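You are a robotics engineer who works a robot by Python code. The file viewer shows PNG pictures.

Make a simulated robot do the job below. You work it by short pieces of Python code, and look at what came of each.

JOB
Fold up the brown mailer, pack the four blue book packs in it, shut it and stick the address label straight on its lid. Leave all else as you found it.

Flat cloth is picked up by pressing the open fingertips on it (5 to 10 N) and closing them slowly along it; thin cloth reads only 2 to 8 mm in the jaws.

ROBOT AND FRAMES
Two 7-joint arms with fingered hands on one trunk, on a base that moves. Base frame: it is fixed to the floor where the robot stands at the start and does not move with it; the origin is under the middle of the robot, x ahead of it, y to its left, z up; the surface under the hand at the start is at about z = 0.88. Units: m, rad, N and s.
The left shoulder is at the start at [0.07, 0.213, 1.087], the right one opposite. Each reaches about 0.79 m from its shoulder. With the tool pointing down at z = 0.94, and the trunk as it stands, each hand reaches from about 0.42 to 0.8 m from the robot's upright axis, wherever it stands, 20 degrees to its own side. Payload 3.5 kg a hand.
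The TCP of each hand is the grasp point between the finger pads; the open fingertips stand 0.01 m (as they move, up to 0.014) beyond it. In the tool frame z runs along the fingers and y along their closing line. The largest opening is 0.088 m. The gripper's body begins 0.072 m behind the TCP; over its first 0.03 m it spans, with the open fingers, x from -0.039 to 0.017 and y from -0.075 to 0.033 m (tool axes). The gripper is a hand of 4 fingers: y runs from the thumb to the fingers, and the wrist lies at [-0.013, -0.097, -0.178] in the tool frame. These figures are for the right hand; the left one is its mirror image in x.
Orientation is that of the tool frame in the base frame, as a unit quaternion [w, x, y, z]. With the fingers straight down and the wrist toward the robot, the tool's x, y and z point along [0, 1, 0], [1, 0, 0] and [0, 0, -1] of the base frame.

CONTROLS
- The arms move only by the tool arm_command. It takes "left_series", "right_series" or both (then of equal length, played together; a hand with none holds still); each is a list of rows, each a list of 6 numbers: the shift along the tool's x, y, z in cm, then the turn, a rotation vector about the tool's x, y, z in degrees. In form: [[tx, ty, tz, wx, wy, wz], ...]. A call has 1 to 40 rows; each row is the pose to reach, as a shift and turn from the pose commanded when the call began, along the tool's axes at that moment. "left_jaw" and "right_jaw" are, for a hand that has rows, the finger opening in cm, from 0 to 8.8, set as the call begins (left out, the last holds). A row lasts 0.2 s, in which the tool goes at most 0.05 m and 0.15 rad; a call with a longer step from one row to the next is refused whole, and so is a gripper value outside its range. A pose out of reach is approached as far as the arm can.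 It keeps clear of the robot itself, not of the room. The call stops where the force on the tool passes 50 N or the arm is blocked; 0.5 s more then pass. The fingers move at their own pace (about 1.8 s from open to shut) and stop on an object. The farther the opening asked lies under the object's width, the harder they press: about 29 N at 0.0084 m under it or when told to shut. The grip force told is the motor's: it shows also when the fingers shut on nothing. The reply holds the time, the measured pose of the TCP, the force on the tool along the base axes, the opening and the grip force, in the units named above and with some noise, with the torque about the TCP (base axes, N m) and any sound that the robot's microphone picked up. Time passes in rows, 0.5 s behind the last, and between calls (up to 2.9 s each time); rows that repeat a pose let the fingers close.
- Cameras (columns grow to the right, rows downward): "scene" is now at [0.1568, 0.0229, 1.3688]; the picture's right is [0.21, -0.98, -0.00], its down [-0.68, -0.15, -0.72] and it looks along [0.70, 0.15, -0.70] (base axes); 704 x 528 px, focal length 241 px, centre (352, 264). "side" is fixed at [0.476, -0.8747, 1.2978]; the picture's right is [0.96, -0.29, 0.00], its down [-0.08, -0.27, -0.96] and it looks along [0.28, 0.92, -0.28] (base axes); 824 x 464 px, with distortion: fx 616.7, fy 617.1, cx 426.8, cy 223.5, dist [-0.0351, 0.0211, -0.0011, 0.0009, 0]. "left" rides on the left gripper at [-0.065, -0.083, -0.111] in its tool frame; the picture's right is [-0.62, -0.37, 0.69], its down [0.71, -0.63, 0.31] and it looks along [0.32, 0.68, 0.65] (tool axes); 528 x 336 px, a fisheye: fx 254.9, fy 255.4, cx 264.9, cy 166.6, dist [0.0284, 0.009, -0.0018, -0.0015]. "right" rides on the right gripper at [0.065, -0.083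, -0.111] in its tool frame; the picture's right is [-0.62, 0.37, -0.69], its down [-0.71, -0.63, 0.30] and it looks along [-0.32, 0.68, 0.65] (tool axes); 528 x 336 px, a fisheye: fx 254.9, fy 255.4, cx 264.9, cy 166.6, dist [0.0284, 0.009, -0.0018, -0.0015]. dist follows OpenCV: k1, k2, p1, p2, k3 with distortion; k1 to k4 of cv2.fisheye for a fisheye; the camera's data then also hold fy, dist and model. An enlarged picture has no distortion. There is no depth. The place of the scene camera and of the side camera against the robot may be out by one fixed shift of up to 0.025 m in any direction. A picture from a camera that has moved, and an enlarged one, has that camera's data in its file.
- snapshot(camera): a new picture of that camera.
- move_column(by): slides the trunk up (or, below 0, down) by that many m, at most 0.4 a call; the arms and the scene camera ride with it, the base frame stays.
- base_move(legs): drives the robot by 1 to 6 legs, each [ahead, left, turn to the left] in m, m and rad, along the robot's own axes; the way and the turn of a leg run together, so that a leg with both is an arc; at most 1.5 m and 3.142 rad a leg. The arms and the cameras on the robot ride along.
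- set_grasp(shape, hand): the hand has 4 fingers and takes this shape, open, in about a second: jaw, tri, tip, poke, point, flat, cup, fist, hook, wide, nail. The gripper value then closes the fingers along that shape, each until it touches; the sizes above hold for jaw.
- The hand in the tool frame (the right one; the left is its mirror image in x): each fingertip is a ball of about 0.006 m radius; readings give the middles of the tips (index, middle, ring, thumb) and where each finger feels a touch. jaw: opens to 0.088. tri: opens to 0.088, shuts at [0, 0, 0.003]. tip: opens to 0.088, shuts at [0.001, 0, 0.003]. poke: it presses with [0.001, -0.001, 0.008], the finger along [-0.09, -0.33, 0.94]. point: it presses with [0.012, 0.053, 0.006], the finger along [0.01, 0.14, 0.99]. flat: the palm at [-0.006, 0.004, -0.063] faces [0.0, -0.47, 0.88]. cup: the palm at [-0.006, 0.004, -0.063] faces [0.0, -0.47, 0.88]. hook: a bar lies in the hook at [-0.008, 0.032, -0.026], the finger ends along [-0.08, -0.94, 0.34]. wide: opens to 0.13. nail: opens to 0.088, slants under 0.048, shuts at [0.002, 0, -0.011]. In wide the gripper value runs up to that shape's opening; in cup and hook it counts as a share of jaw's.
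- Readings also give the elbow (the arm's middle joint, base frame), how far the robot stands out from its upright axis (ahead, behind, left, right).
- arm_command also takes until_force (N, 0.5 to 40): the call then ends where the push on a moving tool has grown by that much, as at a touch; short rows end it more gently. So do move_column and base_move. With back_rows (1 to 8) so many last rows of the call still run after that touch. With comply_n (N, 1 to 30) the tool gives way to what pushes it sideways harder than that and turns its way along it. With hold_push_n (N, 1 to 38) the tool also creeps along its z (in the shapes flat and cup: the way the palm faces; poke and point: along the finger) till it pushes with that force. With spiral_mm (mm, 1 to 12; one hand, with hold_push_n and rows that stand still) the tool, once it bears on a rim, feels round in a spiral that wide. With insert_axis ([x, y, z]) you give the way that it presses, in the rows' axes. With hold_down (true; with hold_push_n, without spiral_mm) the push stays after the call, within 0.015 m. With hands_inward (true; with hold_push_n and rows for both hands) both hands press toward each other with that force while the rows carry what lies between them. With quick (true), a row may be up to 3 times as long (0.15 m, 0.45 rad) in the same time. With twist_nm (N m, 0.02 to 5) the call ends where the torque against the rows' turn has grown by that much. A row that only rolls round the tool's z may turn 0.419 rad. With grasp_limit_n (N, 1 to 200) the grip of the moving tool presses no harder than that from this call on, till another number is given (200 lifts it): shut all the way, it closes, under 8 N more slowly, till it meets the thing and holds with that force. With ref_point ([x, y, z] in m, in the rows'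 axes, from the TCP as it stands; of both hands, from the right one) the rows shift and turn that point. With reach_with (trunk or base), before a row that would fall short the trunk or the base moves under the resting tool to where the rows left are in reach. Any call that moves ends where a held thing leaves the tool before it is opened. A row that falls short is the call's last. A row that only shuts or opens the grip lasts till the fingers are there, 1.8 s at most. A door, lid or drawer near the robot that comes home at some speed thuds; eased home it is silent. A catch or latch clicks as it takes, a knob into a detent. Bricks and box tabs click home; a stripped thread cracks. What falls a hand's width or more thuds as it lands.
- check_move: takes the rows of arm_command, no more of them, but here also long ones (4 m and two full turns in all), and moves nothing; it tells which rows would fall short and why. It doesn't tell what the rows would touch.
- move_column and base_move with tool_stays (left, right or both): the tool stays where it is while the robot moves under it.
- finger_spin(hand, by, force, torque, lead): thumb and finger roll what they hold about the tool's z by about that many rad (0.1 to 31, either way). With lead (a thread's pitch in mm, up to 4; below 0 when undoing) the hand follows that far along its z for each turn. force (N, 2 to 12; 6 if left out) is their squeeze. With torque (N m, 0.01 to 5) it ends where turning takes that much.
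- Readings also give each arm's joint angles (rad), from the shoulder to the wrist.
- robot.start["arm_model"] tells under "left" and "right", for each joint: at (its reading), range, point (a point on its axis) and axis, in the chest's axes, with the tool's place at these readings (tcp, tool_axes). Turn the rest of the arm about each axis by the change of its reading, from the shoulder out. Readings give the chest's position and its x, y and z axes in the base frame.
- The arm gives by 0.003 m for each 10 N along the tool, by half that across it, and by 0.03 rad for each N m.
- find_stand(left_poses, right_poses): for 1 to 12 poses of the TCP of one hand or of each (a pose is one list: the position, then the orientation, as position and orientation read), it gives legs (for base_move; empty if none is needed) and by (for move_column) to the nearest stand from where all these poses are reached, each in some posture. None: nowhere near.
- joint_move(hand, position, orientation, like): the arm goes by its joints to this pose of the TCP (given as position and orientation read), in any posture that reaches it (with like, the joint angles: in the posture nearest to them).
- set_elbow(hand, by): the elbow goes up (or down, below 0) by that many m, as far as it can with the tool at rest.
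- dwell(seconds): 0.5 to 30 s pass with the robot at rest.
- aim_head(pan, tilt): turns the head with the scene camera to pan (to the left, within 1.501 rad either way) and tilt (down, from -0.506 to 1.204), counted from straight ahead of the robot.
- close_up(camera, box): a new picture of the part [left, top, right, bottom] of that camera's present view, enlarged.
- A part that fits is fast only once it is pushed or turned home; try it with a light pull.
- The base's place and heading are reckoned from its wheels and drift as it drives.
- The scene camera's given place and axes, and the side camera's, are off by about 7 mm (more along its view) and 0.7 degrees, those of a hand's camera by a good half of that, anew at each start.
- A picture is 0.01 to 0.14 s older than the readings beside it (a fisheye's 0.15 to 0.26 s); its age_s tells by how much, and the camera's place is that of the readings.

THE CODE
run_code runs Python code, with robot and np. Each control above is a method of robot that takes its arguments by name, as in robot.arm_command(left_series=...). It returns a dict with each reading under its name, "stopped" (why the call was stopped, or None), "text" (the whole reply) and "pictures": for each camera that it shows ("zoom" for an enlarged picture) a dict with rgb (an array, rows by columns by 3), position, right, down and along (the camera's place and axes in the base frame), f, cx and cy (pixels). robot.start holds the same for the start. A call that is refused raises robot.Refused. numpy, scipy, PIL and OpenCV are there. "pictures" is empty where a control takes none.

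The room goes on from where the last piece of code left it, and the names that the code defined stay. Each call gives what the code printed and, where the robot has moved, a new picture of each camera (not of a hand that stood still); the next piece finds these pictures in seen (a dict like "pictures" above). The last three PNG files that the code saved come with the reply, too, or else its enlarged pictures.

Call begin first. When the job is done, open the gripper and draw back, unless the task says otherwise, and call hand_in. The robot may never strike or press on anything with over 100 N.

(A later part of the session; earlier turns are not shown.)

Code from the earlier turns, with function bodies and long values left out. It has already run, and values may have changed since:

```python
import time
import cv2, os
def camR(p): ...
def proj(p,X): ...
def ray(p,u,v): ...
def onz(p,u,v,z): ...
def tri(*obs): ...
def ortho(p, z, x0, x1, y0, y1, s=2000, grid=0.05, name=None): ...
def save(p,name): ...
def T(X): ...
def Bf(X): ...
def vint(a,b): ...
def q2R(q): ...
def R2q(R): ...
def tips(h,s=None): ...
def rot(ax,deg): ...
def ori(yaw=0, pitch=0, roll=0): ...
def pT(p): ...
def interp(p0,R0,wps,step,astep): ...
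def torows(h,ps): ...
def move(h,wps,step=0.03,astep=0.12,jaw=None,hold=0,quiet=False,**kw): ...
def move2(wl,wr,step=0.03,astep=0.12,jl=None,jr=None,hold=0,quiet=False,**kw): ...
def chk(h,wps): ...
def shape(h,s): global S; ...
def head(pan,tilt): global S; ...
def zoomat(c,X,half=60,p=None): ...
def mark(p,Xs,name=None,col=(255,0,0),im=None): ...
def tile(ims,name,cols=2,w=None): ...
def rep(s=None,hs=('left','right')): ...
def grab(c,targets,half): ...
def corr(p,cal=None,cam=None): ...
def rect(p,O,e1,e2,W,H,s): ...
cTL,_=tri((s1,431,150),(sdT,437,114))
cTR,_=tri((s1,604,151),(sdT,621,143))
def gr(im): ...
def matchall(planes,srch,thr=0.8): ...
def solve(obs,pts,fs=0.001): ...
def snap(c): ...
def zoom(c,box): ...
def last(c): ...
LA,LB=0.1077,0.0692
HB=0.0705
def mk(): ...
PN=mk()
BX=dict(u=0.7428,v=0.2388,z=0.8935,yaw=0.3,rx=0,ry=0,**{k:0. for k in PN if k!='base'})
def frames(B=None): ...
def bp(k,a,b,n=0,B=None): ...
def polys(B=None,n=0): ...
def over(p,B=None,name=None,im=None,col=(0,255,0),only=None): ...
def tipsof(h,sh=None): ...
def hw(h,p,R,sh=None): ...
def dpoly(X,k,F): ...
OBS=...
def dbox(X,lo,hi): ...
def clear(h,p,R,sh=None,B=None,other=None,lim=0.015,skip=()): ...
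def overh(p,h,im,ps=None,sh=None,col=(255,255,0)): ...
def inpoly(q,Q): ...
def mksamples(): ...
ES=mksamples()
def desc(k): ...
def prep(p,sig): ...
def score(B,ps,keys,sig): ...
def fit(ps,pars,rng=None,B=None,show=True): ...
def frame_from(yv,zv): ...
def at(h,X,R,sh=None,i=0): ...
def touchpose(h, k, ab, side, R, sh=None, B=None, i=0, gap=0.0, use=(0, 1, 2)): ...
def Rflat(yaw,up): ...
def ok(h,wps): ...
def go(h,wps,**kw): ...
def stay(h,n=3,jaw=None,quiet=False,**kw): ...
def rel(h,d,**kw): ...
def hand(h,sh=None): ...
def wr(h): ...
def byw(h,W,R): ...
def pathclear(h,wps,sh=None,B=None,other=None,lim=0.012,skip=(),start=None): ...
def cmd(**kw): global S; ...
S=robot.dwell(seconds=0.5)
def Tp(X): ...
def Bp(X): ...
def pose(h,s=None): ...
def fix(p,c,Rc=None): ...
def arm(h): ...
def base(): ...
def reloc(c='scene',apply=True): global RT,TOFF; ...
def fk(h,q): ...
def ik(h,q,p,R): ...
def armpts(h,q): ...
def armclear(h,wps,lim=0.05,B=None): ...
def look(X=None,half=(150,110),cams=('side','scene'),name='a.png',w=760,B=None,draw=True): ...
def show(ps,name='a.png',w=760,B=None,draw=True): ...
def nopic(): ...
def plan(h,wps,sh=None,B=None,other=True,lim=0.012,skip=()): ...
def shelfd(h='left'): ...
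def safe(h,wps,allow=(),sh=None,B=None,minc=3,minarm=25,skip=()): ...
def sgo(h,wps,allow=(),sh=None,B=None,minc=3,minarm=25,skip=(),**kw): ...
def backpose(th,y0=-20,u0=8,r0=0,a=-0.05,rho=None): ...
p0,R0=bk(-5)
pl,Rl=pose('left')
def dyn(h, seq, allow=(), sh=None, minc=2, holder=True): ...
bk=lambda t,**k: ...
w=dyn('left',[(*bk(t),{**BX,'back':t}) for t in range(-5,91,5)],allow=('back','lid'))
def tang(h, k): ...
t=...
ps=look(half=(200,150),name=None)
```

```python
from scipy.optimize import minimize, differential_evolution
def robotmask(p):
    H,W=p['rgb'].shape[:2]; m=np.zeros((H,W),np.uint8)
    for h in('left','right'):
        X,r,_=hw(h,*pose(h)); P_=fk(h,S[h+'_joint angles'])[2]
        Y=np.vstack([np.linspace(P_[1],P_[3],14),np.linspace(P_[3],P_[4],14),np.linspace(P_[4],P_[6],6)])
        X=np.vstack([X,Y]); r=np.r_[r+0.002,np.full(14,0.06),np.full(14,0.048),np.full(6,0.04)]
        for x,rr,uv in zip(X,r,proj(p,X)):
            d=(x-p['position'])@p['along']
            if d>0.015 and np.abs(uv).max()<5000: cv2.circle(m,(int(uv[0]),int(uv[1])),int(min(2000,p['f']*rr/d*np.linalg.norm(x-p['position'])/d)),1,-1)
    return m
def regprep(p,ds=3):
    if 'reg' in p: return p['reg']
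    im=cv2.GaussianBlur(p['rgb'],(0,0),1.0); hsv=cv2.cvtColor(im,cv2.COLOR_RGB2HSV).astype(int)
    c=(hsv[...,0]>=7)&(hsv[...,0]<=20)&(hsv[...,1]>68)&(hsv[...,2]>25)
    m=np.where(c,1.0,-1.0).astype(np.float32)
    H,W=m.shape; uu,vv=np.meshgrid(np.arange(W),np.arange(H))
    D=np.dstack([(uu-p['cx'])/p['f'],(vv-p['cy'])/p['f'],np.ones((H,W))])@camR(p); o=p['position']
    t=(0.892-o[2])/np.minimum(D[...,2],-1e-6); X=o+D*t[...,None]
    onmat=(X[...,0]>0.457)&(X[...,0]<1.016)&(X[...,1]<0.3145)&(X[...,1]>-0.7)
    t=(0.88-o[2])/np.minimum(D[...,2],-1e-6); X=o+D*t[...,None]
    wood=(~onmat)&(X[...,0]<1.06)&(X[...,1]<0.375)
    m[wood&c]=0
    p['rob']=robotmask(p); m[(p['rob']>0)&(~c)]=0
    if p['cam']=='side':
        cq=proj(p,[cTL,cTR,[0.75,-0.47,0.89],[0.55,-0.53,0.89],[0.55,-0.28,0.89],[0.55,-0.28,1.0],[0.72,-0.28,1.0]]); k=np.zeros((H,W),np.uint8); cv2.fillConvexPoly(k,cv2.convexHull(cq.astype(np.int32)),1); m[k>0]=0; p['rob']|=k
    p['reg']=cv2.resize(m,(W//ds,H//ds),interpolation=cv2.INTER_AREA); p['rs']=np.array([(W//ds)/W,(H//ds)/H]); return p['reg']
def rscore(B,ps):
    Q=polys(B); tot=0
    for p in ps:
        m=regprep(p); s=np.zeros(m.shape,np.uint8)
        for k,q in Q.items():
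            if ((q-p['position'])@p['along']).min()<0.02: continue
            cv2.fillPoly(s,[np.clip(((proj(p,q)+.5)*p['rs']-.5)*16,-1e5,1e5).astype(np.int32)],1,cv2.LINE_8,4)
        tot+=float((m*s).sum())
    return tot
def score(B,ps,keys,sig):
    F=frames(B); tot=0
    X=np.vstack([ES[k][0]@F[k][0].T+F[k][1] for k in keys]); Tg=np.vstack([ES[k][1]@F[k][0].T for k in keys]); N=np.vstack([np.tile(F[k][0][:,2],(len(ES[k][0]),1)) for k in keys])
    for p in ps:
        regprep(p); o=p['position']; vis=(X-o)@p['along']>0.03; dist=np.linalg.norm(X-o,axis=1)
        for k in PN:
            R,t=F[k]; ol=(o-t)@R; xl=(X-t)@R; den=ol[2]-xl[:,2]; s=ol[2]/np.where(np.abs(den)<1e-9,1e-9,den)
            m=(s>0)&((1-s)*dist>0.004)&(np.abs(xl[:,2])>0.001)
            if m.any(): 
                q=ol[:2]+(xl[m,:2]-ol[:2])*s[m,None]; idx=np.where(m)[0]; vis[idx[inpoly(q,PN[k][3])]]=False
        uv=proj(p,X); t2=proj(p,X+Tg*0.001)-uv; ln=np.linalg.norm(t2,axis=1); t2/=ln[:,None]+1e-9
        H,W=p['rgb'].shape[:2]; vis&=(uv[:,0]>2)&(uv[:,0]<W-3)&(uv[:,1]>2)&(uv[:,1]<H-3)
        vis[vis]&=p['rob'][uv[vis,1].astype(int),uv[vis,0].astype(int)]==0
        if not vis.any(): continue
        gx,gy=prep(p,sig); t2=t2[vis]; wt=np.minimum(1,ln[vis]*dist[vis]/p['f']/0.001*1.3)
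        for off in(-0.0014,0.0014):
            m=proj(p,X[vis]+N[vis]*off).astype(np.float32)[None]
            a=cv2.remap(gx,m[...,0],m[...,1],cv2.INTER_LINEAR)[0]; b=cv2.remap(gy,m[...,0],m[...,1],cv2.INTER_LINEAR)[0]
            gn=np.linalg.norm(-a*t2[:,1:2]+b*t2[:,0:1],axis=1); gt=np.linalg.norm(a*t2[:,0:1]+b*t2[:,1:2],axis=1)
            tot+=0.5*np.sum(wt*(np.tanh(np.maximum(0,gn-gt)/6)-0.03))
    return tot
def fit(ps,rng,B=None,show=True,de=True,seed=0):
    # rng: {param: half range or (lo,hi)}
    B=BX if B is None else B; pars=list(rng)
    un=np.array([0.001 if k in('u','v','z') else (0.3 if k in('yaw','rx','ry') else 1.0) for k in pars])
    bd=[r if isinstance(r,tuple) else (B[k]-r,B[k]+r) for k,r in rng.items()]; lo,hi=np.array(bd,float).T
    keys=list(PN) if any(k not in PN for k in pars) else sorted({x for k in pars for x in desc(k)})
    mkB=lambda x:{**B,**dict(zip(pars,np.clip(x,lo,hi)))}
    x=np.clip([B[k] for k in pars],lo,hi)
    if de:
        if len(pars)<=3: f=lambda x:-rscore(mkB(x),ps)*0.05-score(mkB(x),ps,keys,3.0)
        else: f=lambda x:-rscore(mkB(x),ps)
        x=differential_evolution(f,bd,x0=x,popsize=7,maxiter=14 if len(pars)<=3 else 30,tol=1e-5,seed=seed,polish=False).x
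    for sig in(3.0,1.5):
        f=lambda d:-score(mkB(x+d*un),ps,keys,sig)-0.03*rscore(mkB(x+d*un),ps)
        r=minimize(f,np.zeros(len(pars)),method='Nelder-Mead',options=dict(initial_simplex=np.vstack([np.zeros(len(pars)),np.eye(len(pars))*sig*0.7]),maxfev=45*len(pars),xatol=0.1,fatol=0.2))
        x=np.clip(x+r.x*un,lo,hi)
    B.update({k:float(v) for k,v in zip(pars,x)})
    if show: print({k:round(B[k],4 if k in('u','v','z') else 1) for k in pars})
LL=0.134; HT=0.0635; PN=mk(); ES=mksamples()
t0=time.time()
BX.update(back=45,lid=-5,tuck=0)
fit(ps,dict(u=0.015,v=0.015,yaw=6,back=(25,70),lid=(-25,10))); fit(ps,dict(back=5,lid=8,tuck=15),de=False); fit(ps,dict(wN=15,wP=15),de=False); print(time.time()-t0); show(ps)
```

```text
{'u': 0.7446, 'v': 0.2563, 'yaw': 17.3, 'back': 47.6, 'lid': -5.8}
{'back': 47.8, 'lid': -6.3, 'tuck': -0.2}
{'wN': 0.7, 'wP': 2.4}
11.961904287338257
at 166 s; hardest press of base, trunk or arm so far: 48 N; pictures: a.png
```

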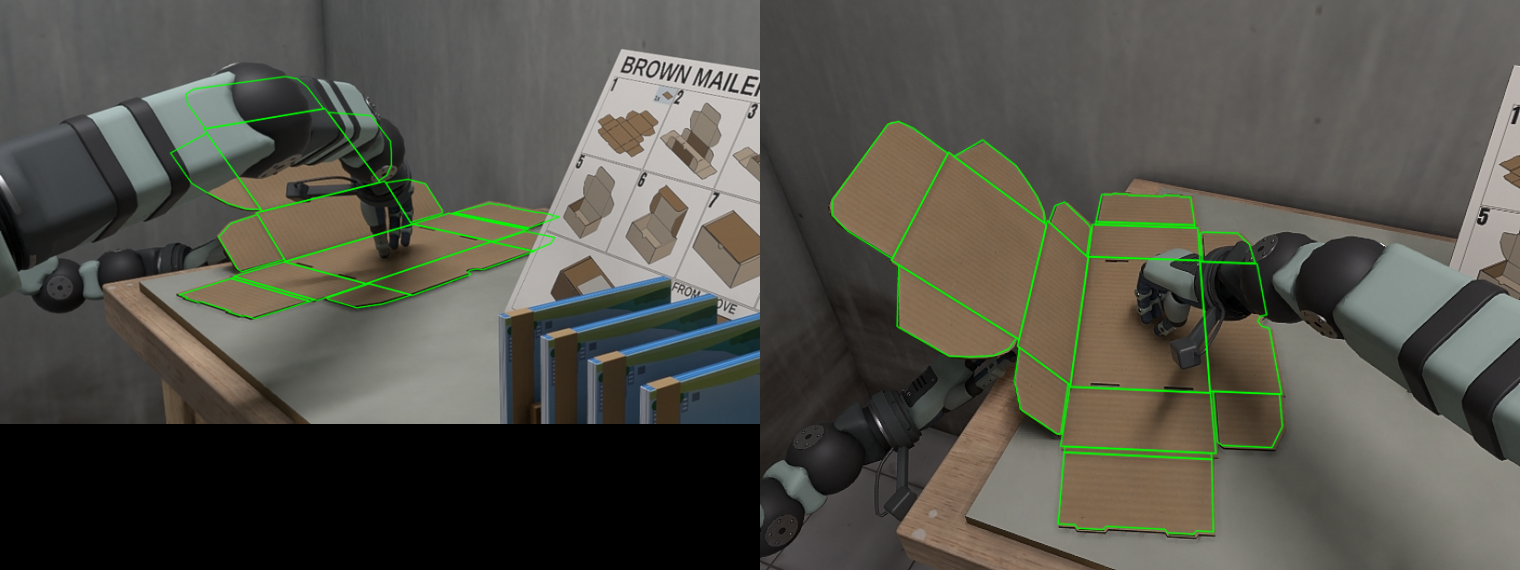

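```python
def holdat(h,a,b,R,N=9,up=0.02,via=None,k='base'):
    # press with the lowest tip (jaw nearly shut) on base point (a,b)
    tp=tipsof(h)@R.T; i=int(np.argmin(tp[:,2]-np.array([0.0068,0.0068,0.0068,0.009]))); X=bp(k,a,b,0.0015+(0.0095 if i==3 else 0.007))
    p=X-tp[i]; p0,R0=pose(h)
    w=([(p0+[0,0,up],R0)] if up else [])+(via or [])+[(p+[0,0,max(up,0.02)],R),(p+[0,0,0.004],R)]
    sgo(h,w,allow=(k,'mat'),step=0.02,quiet=True)
    stay(h,9,hold_push_n=N,hold_down=True)
holdat('right',-0.03,-0.056,ori(65,22))
def bk(th,a=-0.03):
    B={**BX,'back':th}
    R=Rflat(-38,np.interp(th,[40,90,135],[-3,-28,-42])); f=R@np.array([0,0.88,0.47]); R=rot(f,-np.interp(th,[40,70],[20,35]))@R
    rho=np.interp(th,[40,80],[0.09,0.06])
    return touchpose('left','back',(a,LB+rho),-1,R,None,B),R
pl,Rl=pose('left')
sgo('left',[(pl+[-0.005,0.03,0.0],Rl),bk(40)],minc=-4,step=0.015)
w=dyn('left',[(*bk(t),{**BX,'back':t}) for t in range(45,131,5)],allow=('back','lid'))
for seg in (w[:10],w[10:14],w[14:]):
    move('left',seg,step=0.01,hold=4); print(shelfd(),tang('left','back'))
ps=look(half=(200,150),draw=False)
```

```text
plan right {'base': (5, 'tip3', 7), 'mat': (7, 'tip3', 7), 'front': (10, 'tip3', 7)} {}
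t=169.8 stopped=None
R p=[0.7357 0.2043 0.9077] y=[0.39 0.84 0.37] z=[ 0.16  0.34 -0.93] F=[-1.1 -1.8  9.3] w=0.0070 g=0.0 mF=[-1.24 -2.04  6.86] touch=[None, None, None, [0.731, 0.199, 0.895]]
   right_still pressing with: 9 | hardest press of base, trunk or arm so far: 48 N | stops so far: 3
 plan left {'back': (12, 'tip0', 0), 'lid': (10, 'tip0', 6)} {}
t=171.4 stopped=None
L p=[0.6484 0.3904 0.8666] y=[ 0.52 -0.2   0.83] z=[ 0.47 -0.75 -0.47] F=[ 0.6 -0.6  0. ] w=0.0002 g=0.1
   right_still pressing with: 9 | hardest press of base, trunk or arm so far: 48 N | stops so far: 3
 dyn {} holder {'front': (8, 'tip3', 0)} arm {}
t=174.4 stopped=None
L p=[0.636  0.3389 0.8983] y=[ 0.83 -0.3   0.47] z=[ 0.12 -0.74 -0.67] F=[0.2 2.2 0.2] w=0.0807 g=0.1 mF=[-0.65  2.12  0.6 ] touch=[[0.699, 0.32, 0.958], None, None, None]
   right_still pressing with: 9 | hardest press of base, trunk or arm so far: 48 N | stops so far: 3
0.061 [86.8]
t=176.5 stopped=None
L p=[0.6357 0.3215 0.9016] y=[ 0.86 -0.33  0.39] z=[ 0.06 -0.69 -0.73] F=[-1.2  2.6  0.2] w=0.0807 g=0.0 mF=[-1.38  3.12  0.13] touch=[None, [0.719, 0.304, 0.943], None, None]
   right_still pressing with: 9 | hardest press of base, trunk or arm so far: 48 N | stops so far: 3
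0.063 [109.4]
t=178.6 stopped=None
L p=[0.6365 0.3097 0.9042] y=[ 0.89 -0.35  0.28] z=[-0.   -0.64 -0.77] F=[-2.   3.1  0.6] w=0.0000 g=0.0 mF=[-1.91  3.37  1.63] touch=[None, [0.722, 0.292, 0.936], None, None]
   right_still pressing with: 9 | hardest press of base, trunk or arm so far: 48 N | stops so far: 3
0.068 [126.0]
at 179 s; hardest press of base, trunk or arm so far: 48 N; pictures: scene, right, left, side, a.png
```

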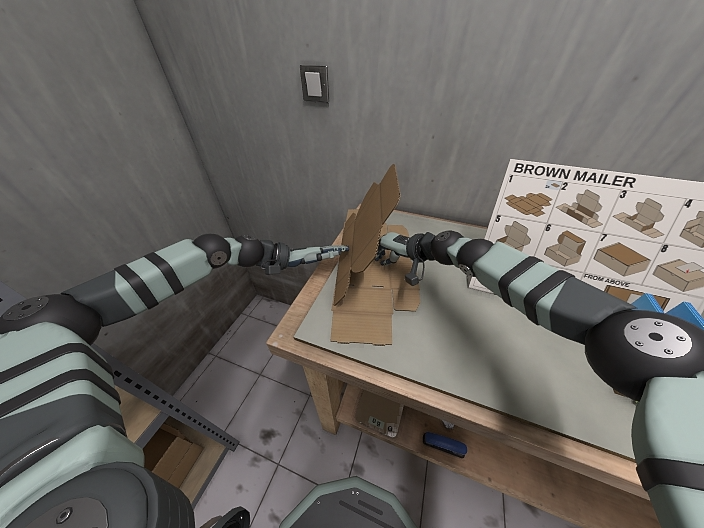

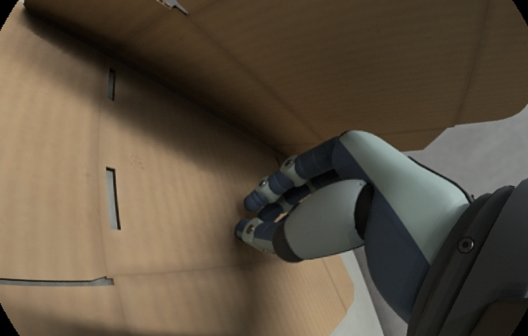

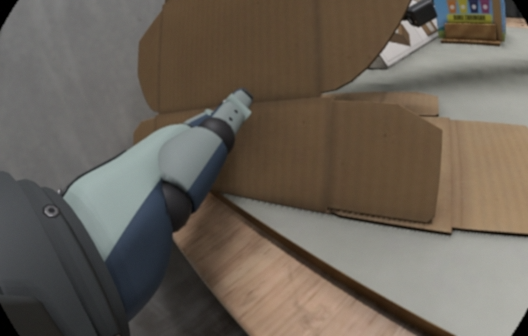

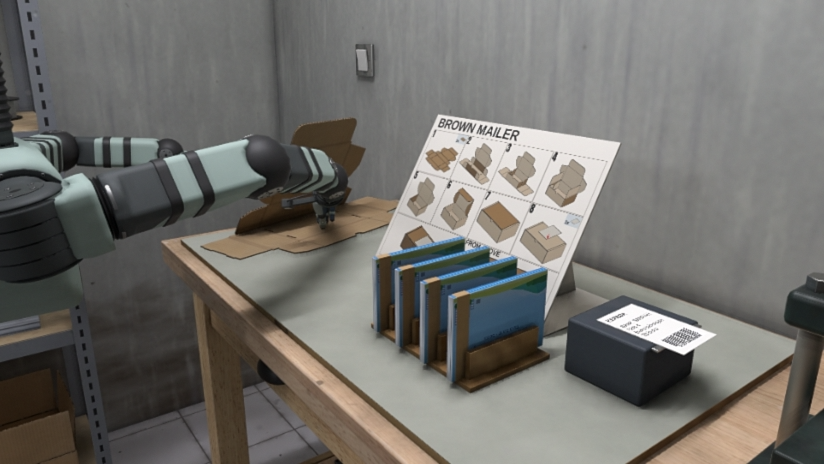

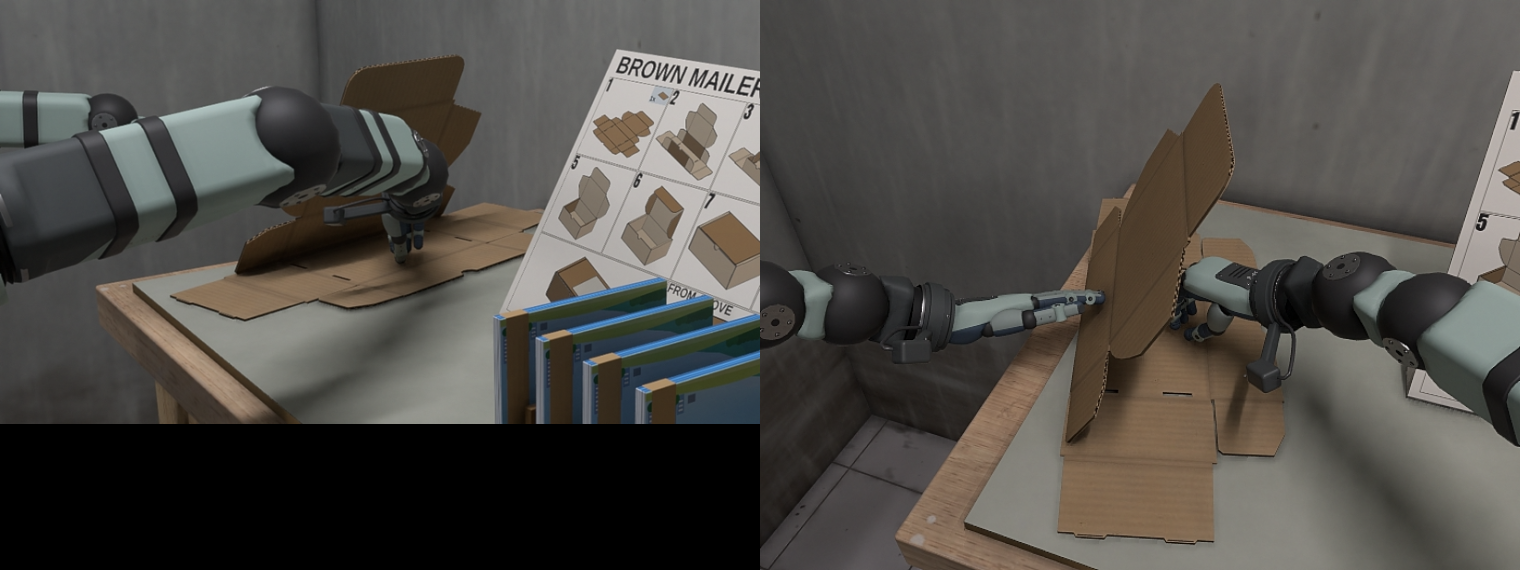

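```python
B1=dict(BX,back=126); fit(ps,dict(back=10,lid=(-25,10),tuck=15),B=B1)
w=dyn('left',[(*bk(t),{**BX,'back':t}) for t in range(125,59,-5)],allow=('back','lid'))
for t,x in zip(range(125,59,-5),w):
    move('left',x,step=0.01,hold=3,quiet=True); print(t,tang('left','back'),T(S['left_mean force']).round(1),end='; ')
    if 'left_touch' not in S: break
rel('left',[-0.005,0.02,0.005],quiet=True)
ps=look(half=(200,150),name=None); ps.append(zoomat('left',bp('base',-0.1,0.07,0.05),half=130))
BX.update(back=t+5); fit(ps,dict(back=12,lid=(-20,10),tuck=15)); fit(ps,dict(u=0.01,v=0.01,yaw=3),de=False); show(ps[1:])
```

```text
{'back': 124.6, 'lid': -7.0, 'tuck': -3.2}
 dyn {} holder {'front': (8, 'tip3', 0)} arm {}
125 [124.2] [-1.2  2.4  1.3]; 120 [120.6] [-0.1  2.2  1.8]; 115 [113.6] [-0.1  1.8  0.8]; 110 [110.9] [-0.9  1.1  0.4]; 105 [104.3] [ 0.  1. -0.]; 100 [98.9] [-0.1  0.6  0.1]; 95 [95.6] [0.1 0.5 0.1]; 90 None [-0.2  0.1  0.4]; {'back': 88.9, 'lid': -6.8, 'tuck': -0.7}
{'u': 0.7439, 'v': 0.2558, 'yaw': 17.3}
at 191 s; hardest press of base, trunk or arm so far: 48 N; pictures: scene, left, side, a.png
```

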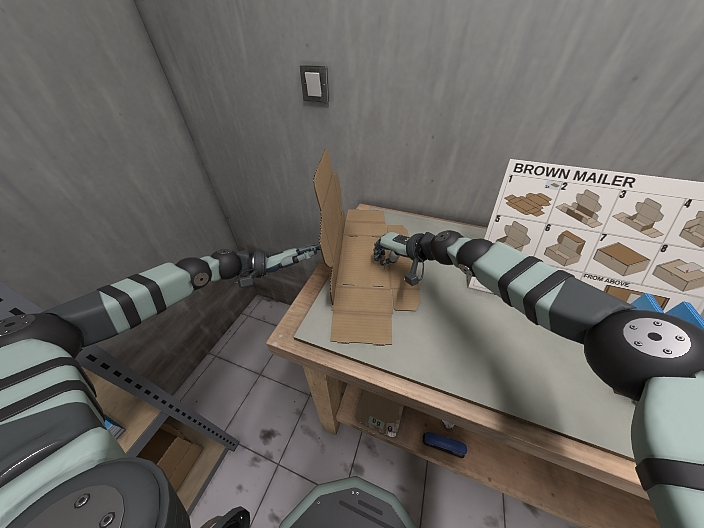

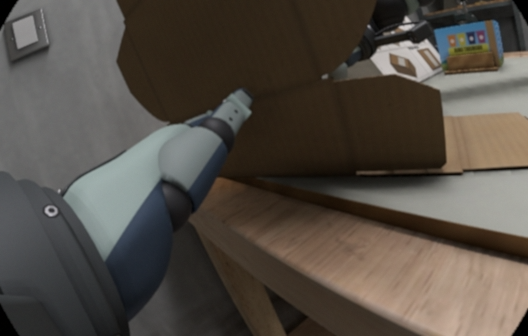

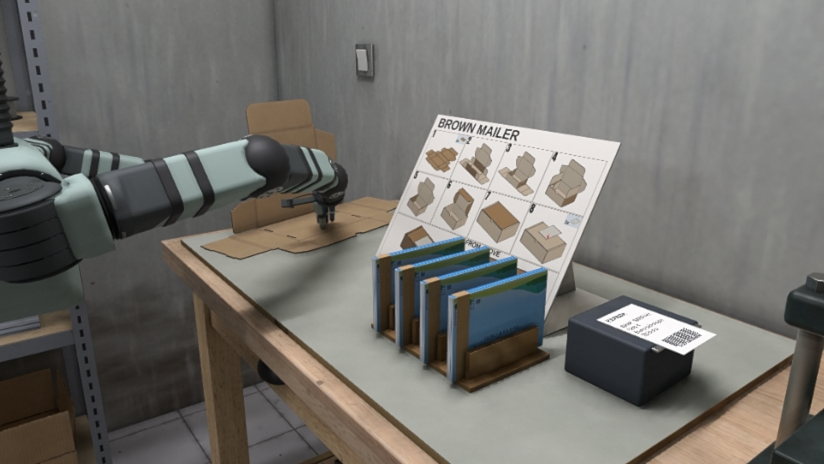

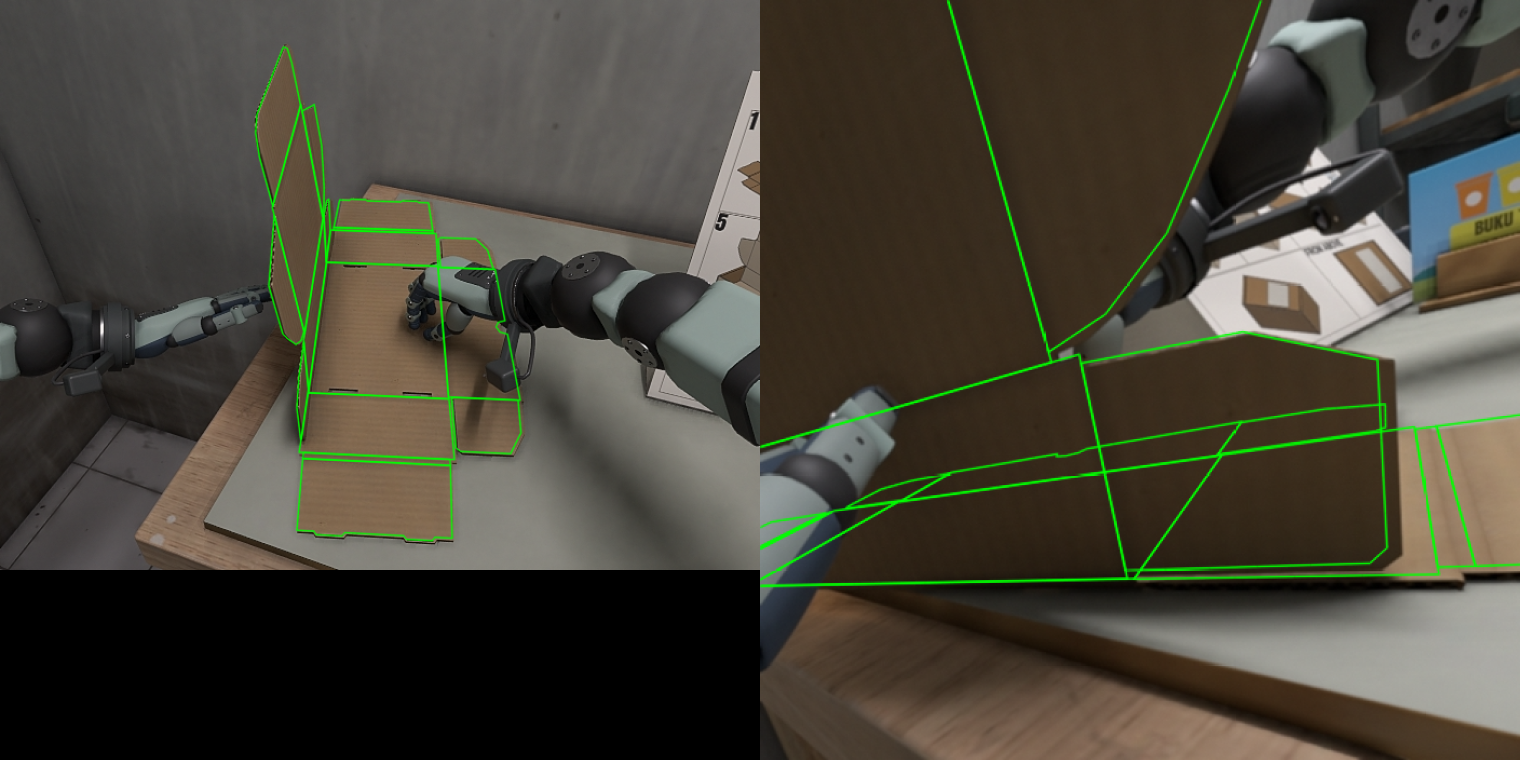

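```python
pl,Rl=pose('left')
PARKL=(np.array([0.56,0.50,1.02]),ori(-5,10))
sgo('left',[(pl+[-0.02,0.06,0.04],Rl),PARKL]); print(shelfd())
shape('left','jaw')
pr,Rr=pose('right')
for i in range(2):
    rel('right',[-0.02,-0.004,0],step=0.005,hold_push_n=5)
ps=look(half=(200,150),name=None)
fit(ps,dict(u=(0.69,0.76),v=0.02,yaw=8)); show(ps)
```

```text
plan left {} {'shelf': 47}
t=193.3 stopped=None
L p=[0.5619 0.5014 1.0185] y=[ 0.98 -0.1   0.17] z=[ 0.17 -0.02 -0.98] F=[-0.5 -0.2 -0.8] w=0.0000 g=0.1
   right_still pressing with: 9 | hardest press of base, trunk or arm so far: 48 N | stops so far: 3
0.049
t=196.1 stopped=None
R p=[0.7188 0.199  0.9092] y=[0.39 0.84 0.37] z=[ 0.17  0.34 -0.93] F=[3.8 0.5 6.5] w=0.0077 g=0.0 touch=[None, None, None, [0.714, 0.193, 0.895]]
   hardest press of base, trunk or arm so far: 48 N | stops so far: 3
t=197.6 stopped=None
R p=[0.6987 0.195  0.9081] y=[0.39 0.84 0.38] z=[ 0.17  0.34 -0.93] F=[ 2.5 -0.1  7.4] w=0.0073 g=0.1 touch=[None, None, None, [0.693, 0.191, 0.894]]
   hardest press of base, trunk or arm so far: 48 N | stops so far: 3
{'u': 0.7392, 'v': 0.2512, 'yaw': 16.9}
at 198 s; hardest press of base, trunk or arm so far: 48 N; pictures: scene, right, left, side, a.png
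```

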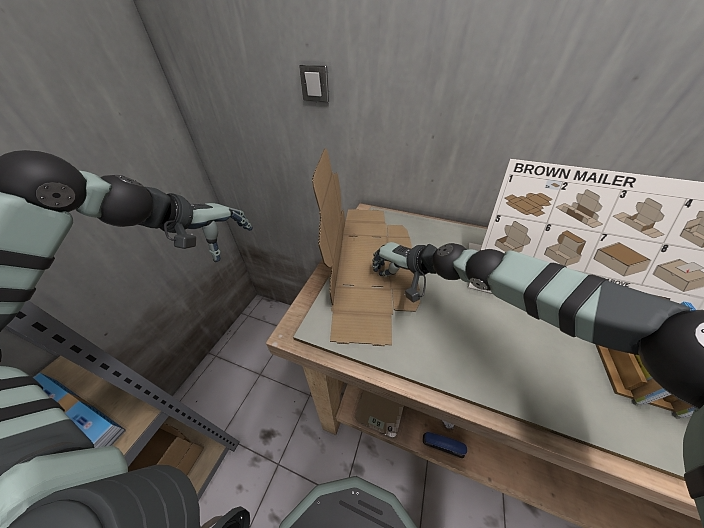

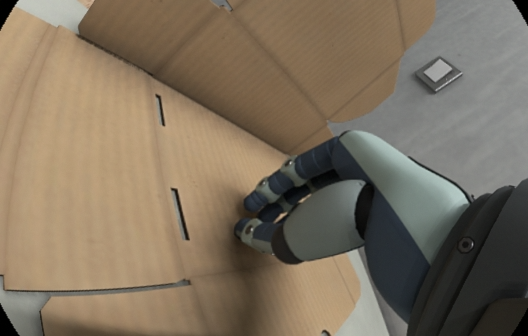

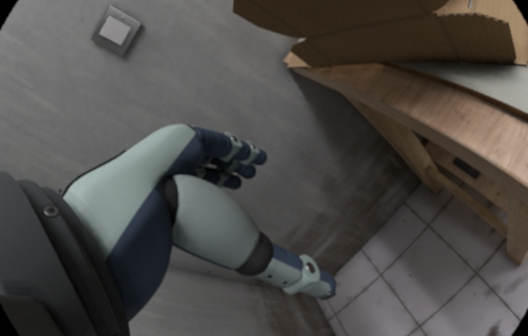

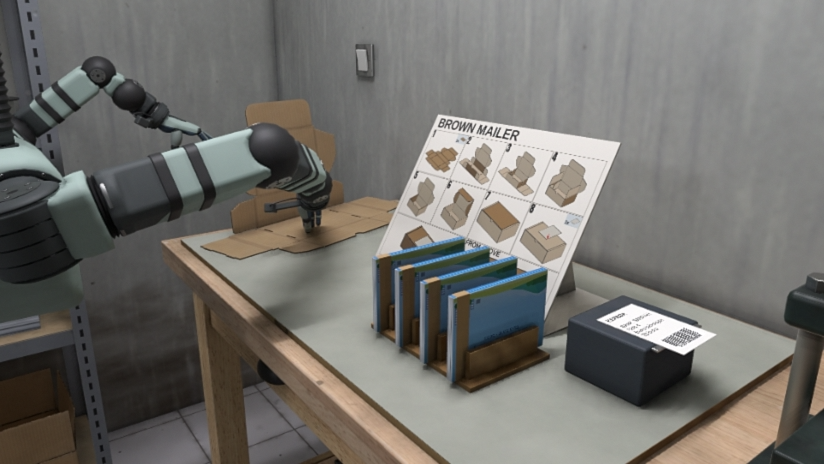

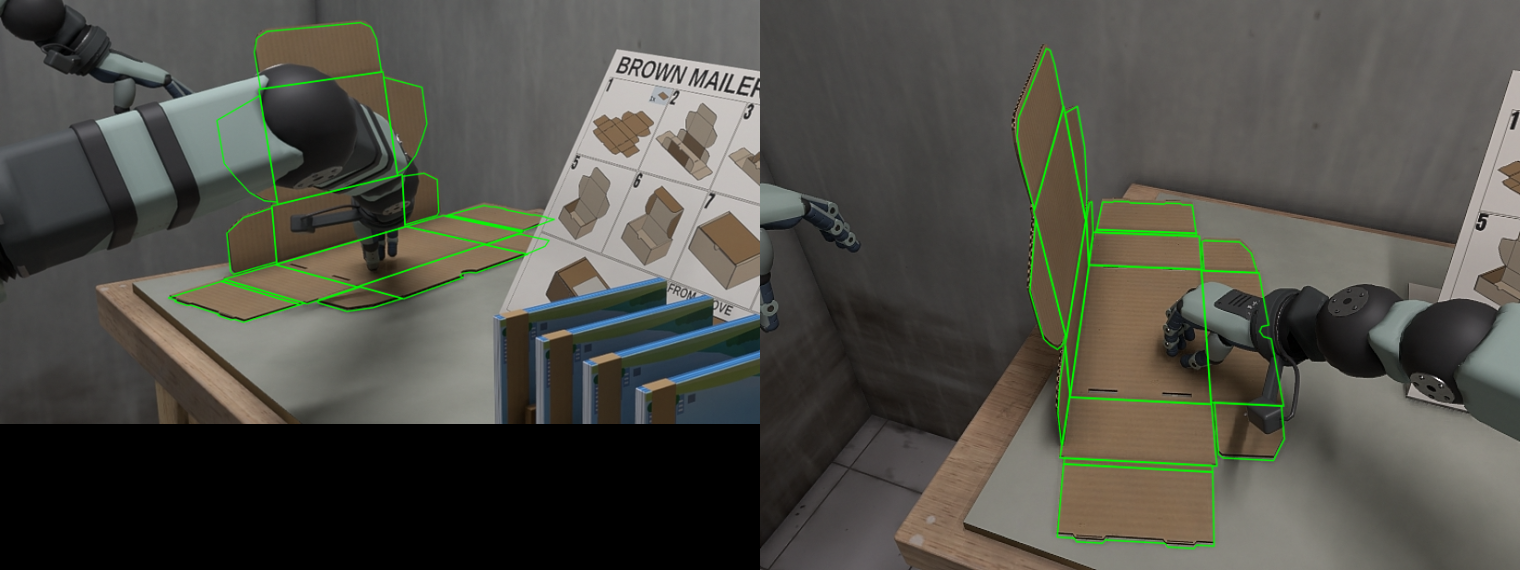

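```python
sgo('right',[(pose('right')[0]+[0,-0.01,0.05],None),([0.60,0.06,1.08],ori(50,5))],allow=('base','front','mat'),jaw=0.06)
ps=look(half=(200,150),name=None); ps.append(zoomat('right',bp('base',0,0,0.03),half=150))
fit(ps,dict(u=0.01,v=0.01,yaw=3),de=False); fit(ps,dict(front=(-3,10),sN=(-3,10),sP=(-3,10)),de=False); fit(ps,dict(back=6,lid=8,tuck=8),de=False);fit(ps,dict(u=0.01,v=0.01,yaw=3),de=False)
show([ps[1],ps[2]],w=640)
G=bp('tuck',0,LB+HB+LL+0.035); print(G)
for du,dz in((0,0),(0.08,0.1)):
  for roll in(0,-20,-40):
    o=np.array([du,0,dz]); R0=ori(90+BX['yaw'],5,roll); w=[(G+[-0.03,-0.03,0.08]-o,R0),(G-o,R0),(G+[0,0,0.06]-o,R0),(np.array([0.64,0.30,G[2]+0.06])-o,ori(90,5,roll)),(np.array([0.64,0.22,G[2]+0.06])-o,ori(45,5,roll)),(np.array([0.60,0.13,G[2]+0.06])-o,ori(0,5,roll)),(np.array([0.60,0.13,G[2]])-o,ori(0,5,roll))]
    print(du,dz,roll,R0[:,2].round(2),chk('right',w)[:150].replace('\n',' '))
```

```text
plan right {'base': (7, 'tip3', 0), 'mat': (10, 'tip3', 0)} {}
t=200.0 stopped=None
R p=[0.6016 0.0595 1.0772] y=[0.64 0.76 0.08] z=[ 0.05  0.06 -1.  ] F=[ 0.3 -0.4 -0.2] w=0.0593 g=0.1
   hardest press of base, trunk or arm so far: 48 N | stops so far: 3
{'u': 0.7399, 'v': 0.2501, 'yaw': 16.5}
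{'front': 1.5, 'sN': 0.7, 'sP': 1.2}
{'back': 92.8, 'lid': -14.3, 'tuck': 2.9}
{'u': 0.7396, 'v': 0.2499, 'yaw': 16.6}
[0.7116 0.3437 1.1298]
0 0 0 [-0.02  0.08 -1.  ] right hand would fall short: row 1, 2, 3, 4, 5 (row 1: the arm is stretched; short by 0.123 m and 0.401 rad; another posture of the arm reaches the la
0 0 -20 [ 0.3   0.18 -0.94] right hand would fall short: row 1, 2, 3, 4, 5, 6, 7 (row 1: the arm would meet the robot's body; short by 0.093 m and 0.332 rad; no clear posture rea
0 0 -40 [ 0.59  0.27 -0.76] right hand would fall short: row 1, 2, 3, 4, 5, 6, 7 (row 1: the arm would meet the robot's body; short by 0.049 m and 0.209 rad; no clear posture rea
0.08 0.1 0 [-0.02  0.08 -1.  ] right hand would fall short: row 1, 2, 3, 4 (row 1: the arm would meet the robot's body; short by 0.052 m and 0.192 rad; another posture of the arm re
0.08 0.1 -20 [ 0.3   0.18 -0.94] right hand would fall short: row 1, 2, 3, 4, 6, 7 (row 1: the arm would meet the robot's body; short by 0.012 m and 0.052 rad; no clear posture reache
0.08 0.1 -40 [ 0.59  0.27 -0.76] right hand would fall short: row 5, 6, 7 (row 5: the arm would meet the robot's body; short by 0.02 m and 0.209 rad; no clear posture reaches the last
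at 200 s; hardest press of base, trunk or arm so far: 48 N; pictures: scene, right, side, a.png
```

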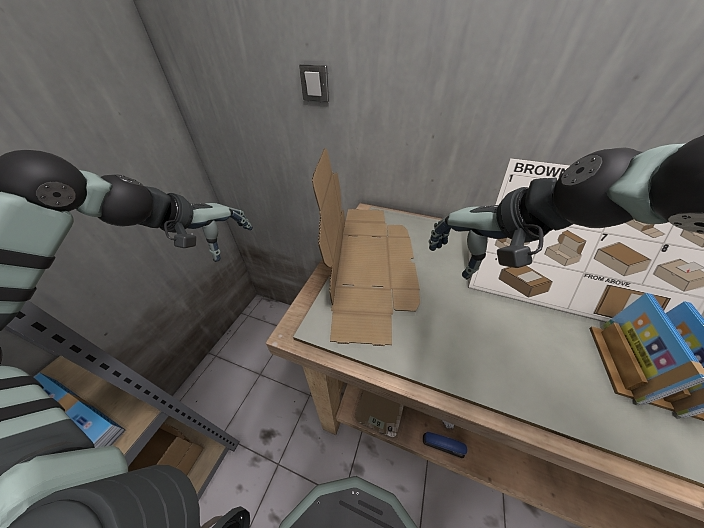

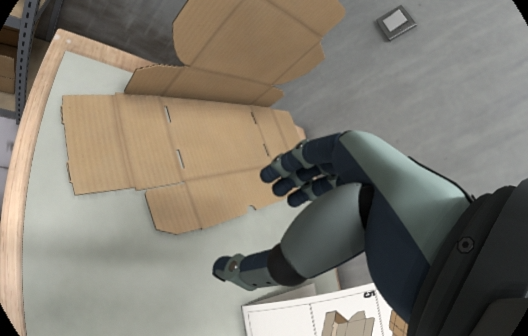

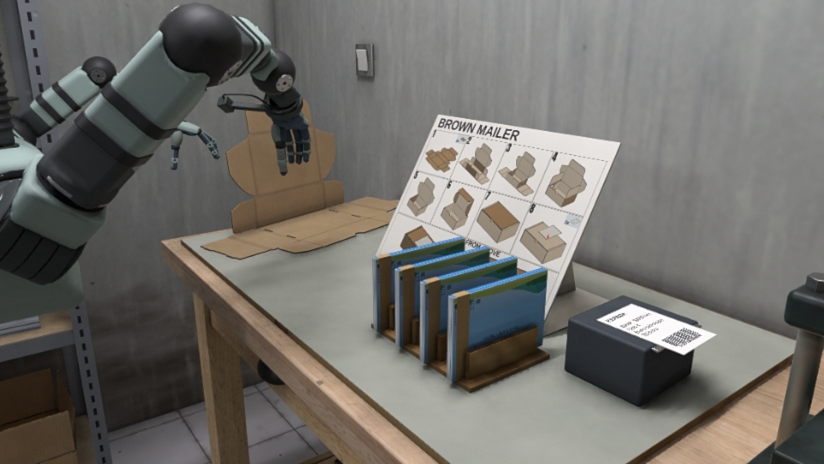

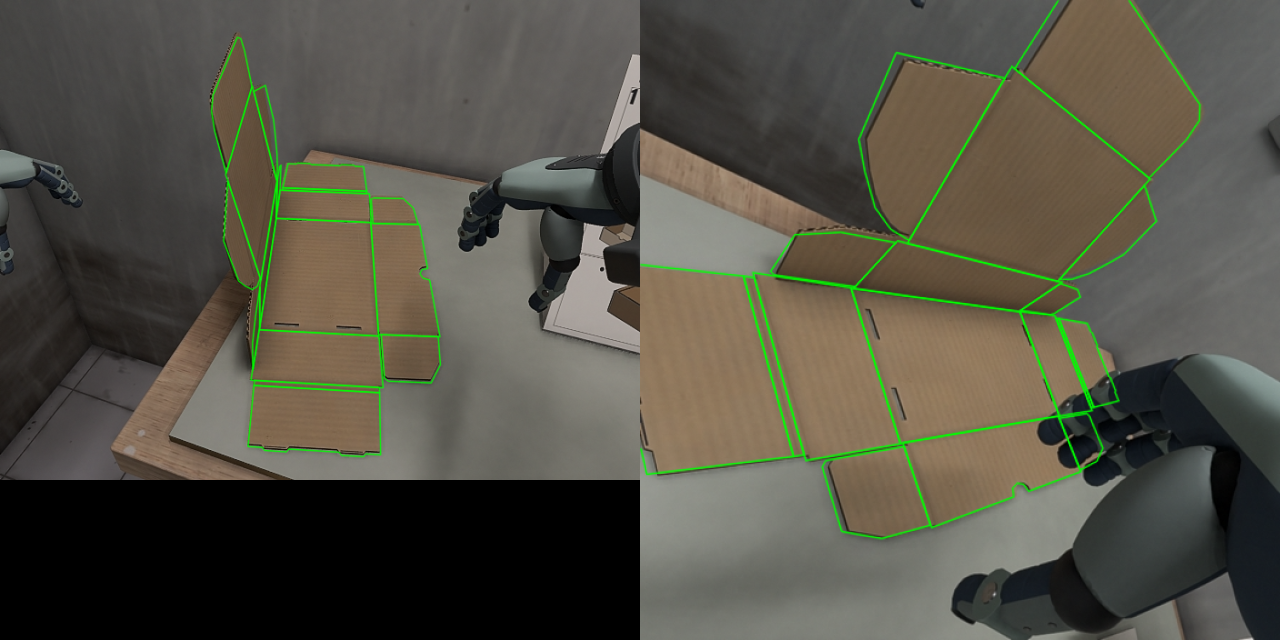

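```python
BX.update(u=0.7425,v=0.252,back=89,lid=-8,tuck=0)
for du,dz in((0,0),(0,0.08)):
  for roll in(-35,-50,-65):
    for a in(-0.03,):
        G=bp('tuck',a,LB+HB+LL+HT-0.02)
        o=np.array([du,0,dz]); R0=ori(90+BX['yaw'],-5,roll); w=[(G-R0[:,2]*0.07-o,R0),(G-o,R0),(G+[0,0,0.06]-o,R0),(np.array([0.62,0.31,G[2]+0.06])-o,ori(90,-5,roll)),(np.array([0.63,0.27,G[2]+0.06])-o,ori(45,-5,roll)),(np.array([0.60,0.16,G[2]+0.06])-o,ori(0,-5,roll)),(np.array([0.60,0.16,G[2]])-o,ori(0,-5,roll))]
        print(du,dz,roll,chk('left',w)[:130].replace('\n',' '),clear('left',G,R0,'shut',lim=0.01),armclear('left',w)[0])
nopic()
```

```text
0 0 -35 every row is in reach left fingertips at the last pose, as now bent (base frame): [[0.554, 0.371, 1.136], [0.551, 0.382, 1.128], [ [(-4, 'tuck', 'tip3'), (1, 'tuck', 'thumb')] {}
0 0 -50 every row is in reach left fingertips at the last pose, as now bent (base frame): [[0.554, 0.371, 1.139], [0.552, 0.379, 1.127], [ [(-4, 'tuck', 'tip3'), (1, 'tuck', 'thumb')] {'shelf': 49}
0 0 -65 every row is in reach left fingertips at the last pose, as now bent (base frame): [[0.554, 0.371, 1.141], [0.553, 0.376, 1.128], [ [(-4, 'tuck', 'tip3'), (1, 'tuck', 'thumb')] {'shelf': 48}
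0 0.08 -35 every row is in reach left fingertips at the last pose, as now bent (base frame): [[0.554, 0.371, 1.057], [0.551, 0.382, 1.048], [ [(-4, 'tuck', 'tip3'), (1, 'tuck', 'thumb')] {'shelf': 50}
0 0.08 -50 every row is in reach left fingertips at the last pose, as now bent (base frame): [[0.554, 0.371, 1.059], [0.552, 0.379, 1.047], [ [(-4, 'tuck', 'tip3'), (1, 'tuck', 'thumb')] {'shelf': 49}
0 0.08 -65 every row is in reach left fingertips at the last pose, as now bent (base frame): [[0.554, 0.371, 1.061], [0.553, 0.376, 1.048], [ [(-4, 'tuck', 'tip3'), (1, 'tuck', 'thumb')] {'shelf': 47, 'wN': 47}
at 200 s; hardest press of base, trunk or arm so far: 48 N; pictures: scene, side, n.png
```

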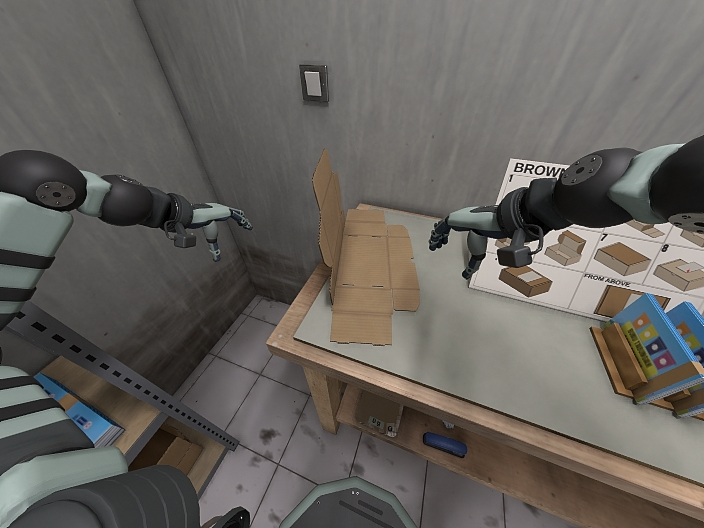

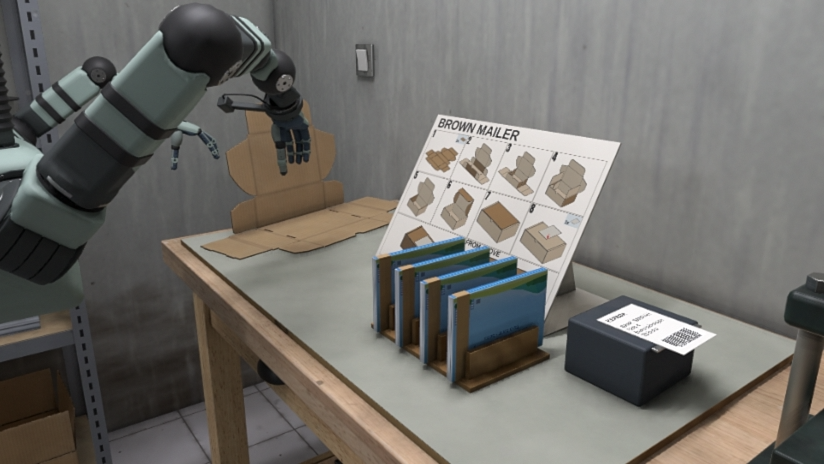

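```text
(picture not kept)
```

```python
PARKR=(np.array([0.56,-0.18,1.14]),ori(5,10))
sgo('right',[PARKR],quiet=True)
G=bp('tuck',-0.005,LB+HB+LL+HT-0.022); RG=ori(90+BX['yaw'],-6,-38)
sgo('left',[([0.56,0.47,1.16],ori(20,5,-20)),([0.60,0.38,1.21],ori(70,0,-38)),(G-RG[:,2]*0.07,RG)],jaw=0.06); print(shelfd())
sgo('left',[(G,RG)],step=0.015)
ps=look(G,half=(120,100),name=None); ps.append(snap('left')); tile([over(ps[0]),over(ps[1])],'a.png',w=640)
```

```text
t=207.7 stopped=None
L p=[0.6677 0.3358 1.192 ] y=[-0.23  0.97 -0.08] z=[ 0.62  0.08 -0.78] F=[-0.1  0.   0.2] w=0.0580 g=0.0
   hardest press of base, trunk or arm so far: 48 N | stops so far: 3
0.348
t=209.2 stopped=None
L p=[0.7108 0.3469 1.1381] y=[-0.22  0.97 -0.08] z=[ 0.62  0.08 -0.78] F=[ 0.3 -0.4 -0.3] w=0.0580 g=0.0
   hardest press of base, trunk or arm so far: 48 N | stops so far: 3
at 209 s; hardest press of base, trunk or arm so far: 48 N; pictures: scene, right, left, side, a.png
```

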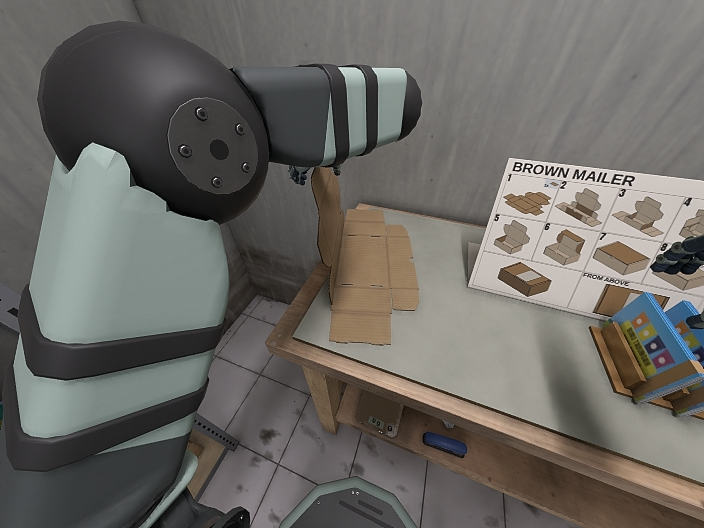

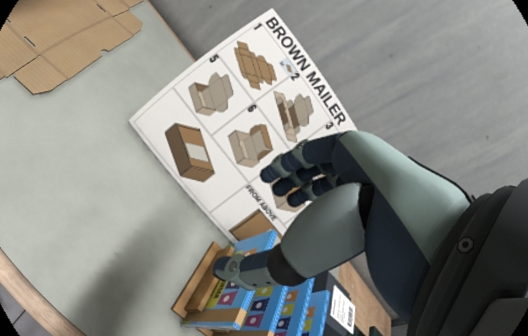

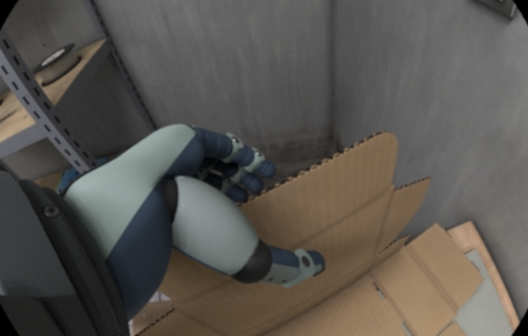

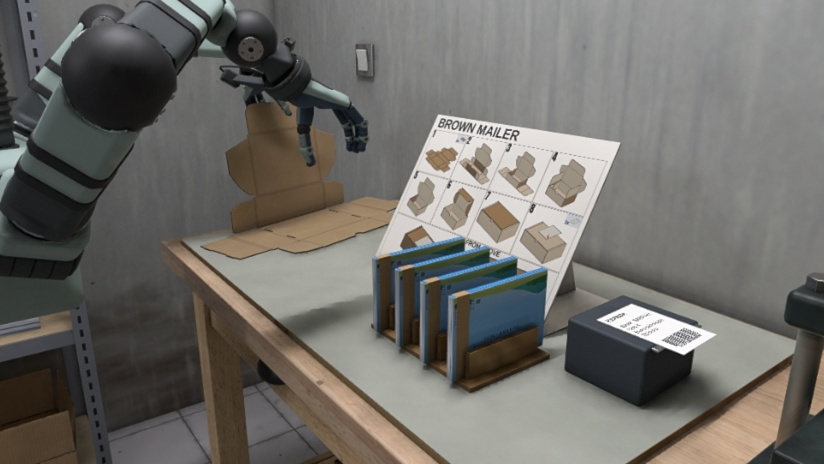

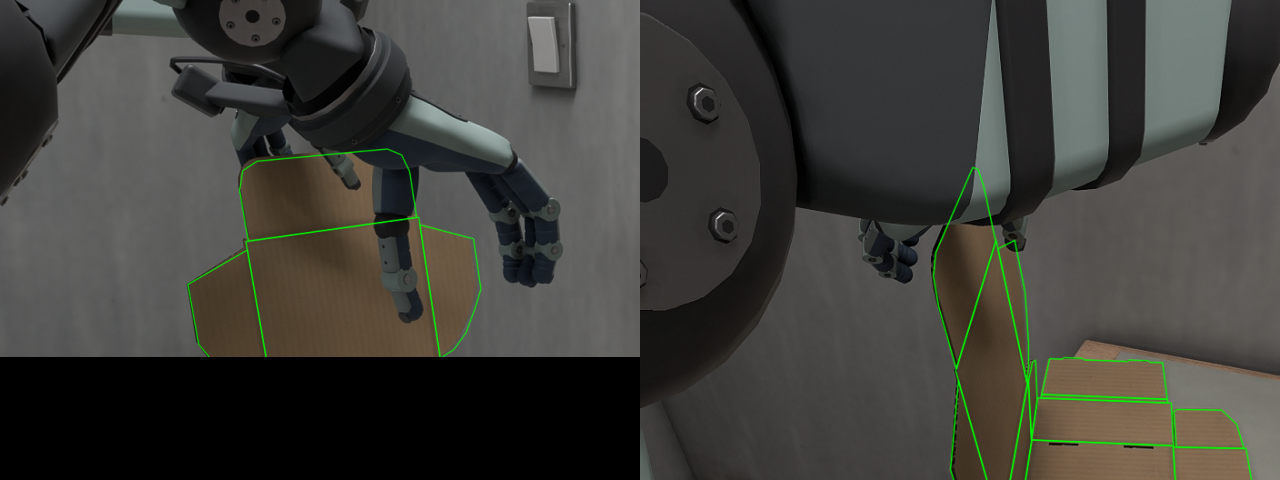

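```python
rel('left',[0,0,-0.006],quiet=True)
stay('left',10,jaw=0.0,grasp_limit_n=16); print(S['left_fingertips'])
rel('left',[0,0,0.06],step=0.008,hold=5)
ps=look(bp('base',0,0,0.12),half=(200,170),name=None); show(ps,draw=False)
```

```text
t=214.8 stopped=None
L p=[0.7107 0.3463 1.1315] y=[-0.22  0.97 -0.07] z=[ 0.62  0.08 -0.78] F=[-0.  -0.1 -0.1] w=0.0000 g=16.0 mF=[-0.13 -0.1  -0.1 ] touch=[[0.716, 0.346, 1.132], [0.707, 0.341, 1.125], [0.695, 0.336, 1.118], [0.713, 0.342, 1.13]]
   hardest press of base, trunk or arm so far: 48 N | stops so far: 3
[[-0.0033, 0.0023, 0.0026], [0.0093, 0.0012, 0.002], [0.0236, -0.0007, -0.0007], [-0.0001, -0.0092, 0.0014]]
t=217.4 stopped=None
L p=[0.7104 0.3468 1.1927] y=[-0.22  0.97 -0.08] z=[ 0.62  0.07 -0.78] F=[ 0.1 -0.3 -0.6] w=0.0000 g=15.6 mF=[-0.25  0.02 -0.75] touch=[[0.716, 0.346, 1.192], [0.707, 0.343, 1.185], [0.695, 0.336, 1.178], [0.712, 0.341, 1.191]]
   hardest press of base, trunk or arm so far: 48 N | stops so far: 3
at 217 s; hardest press of base, trunk or arm so far: 48 N; pictures: scene, left, side, a.png
```

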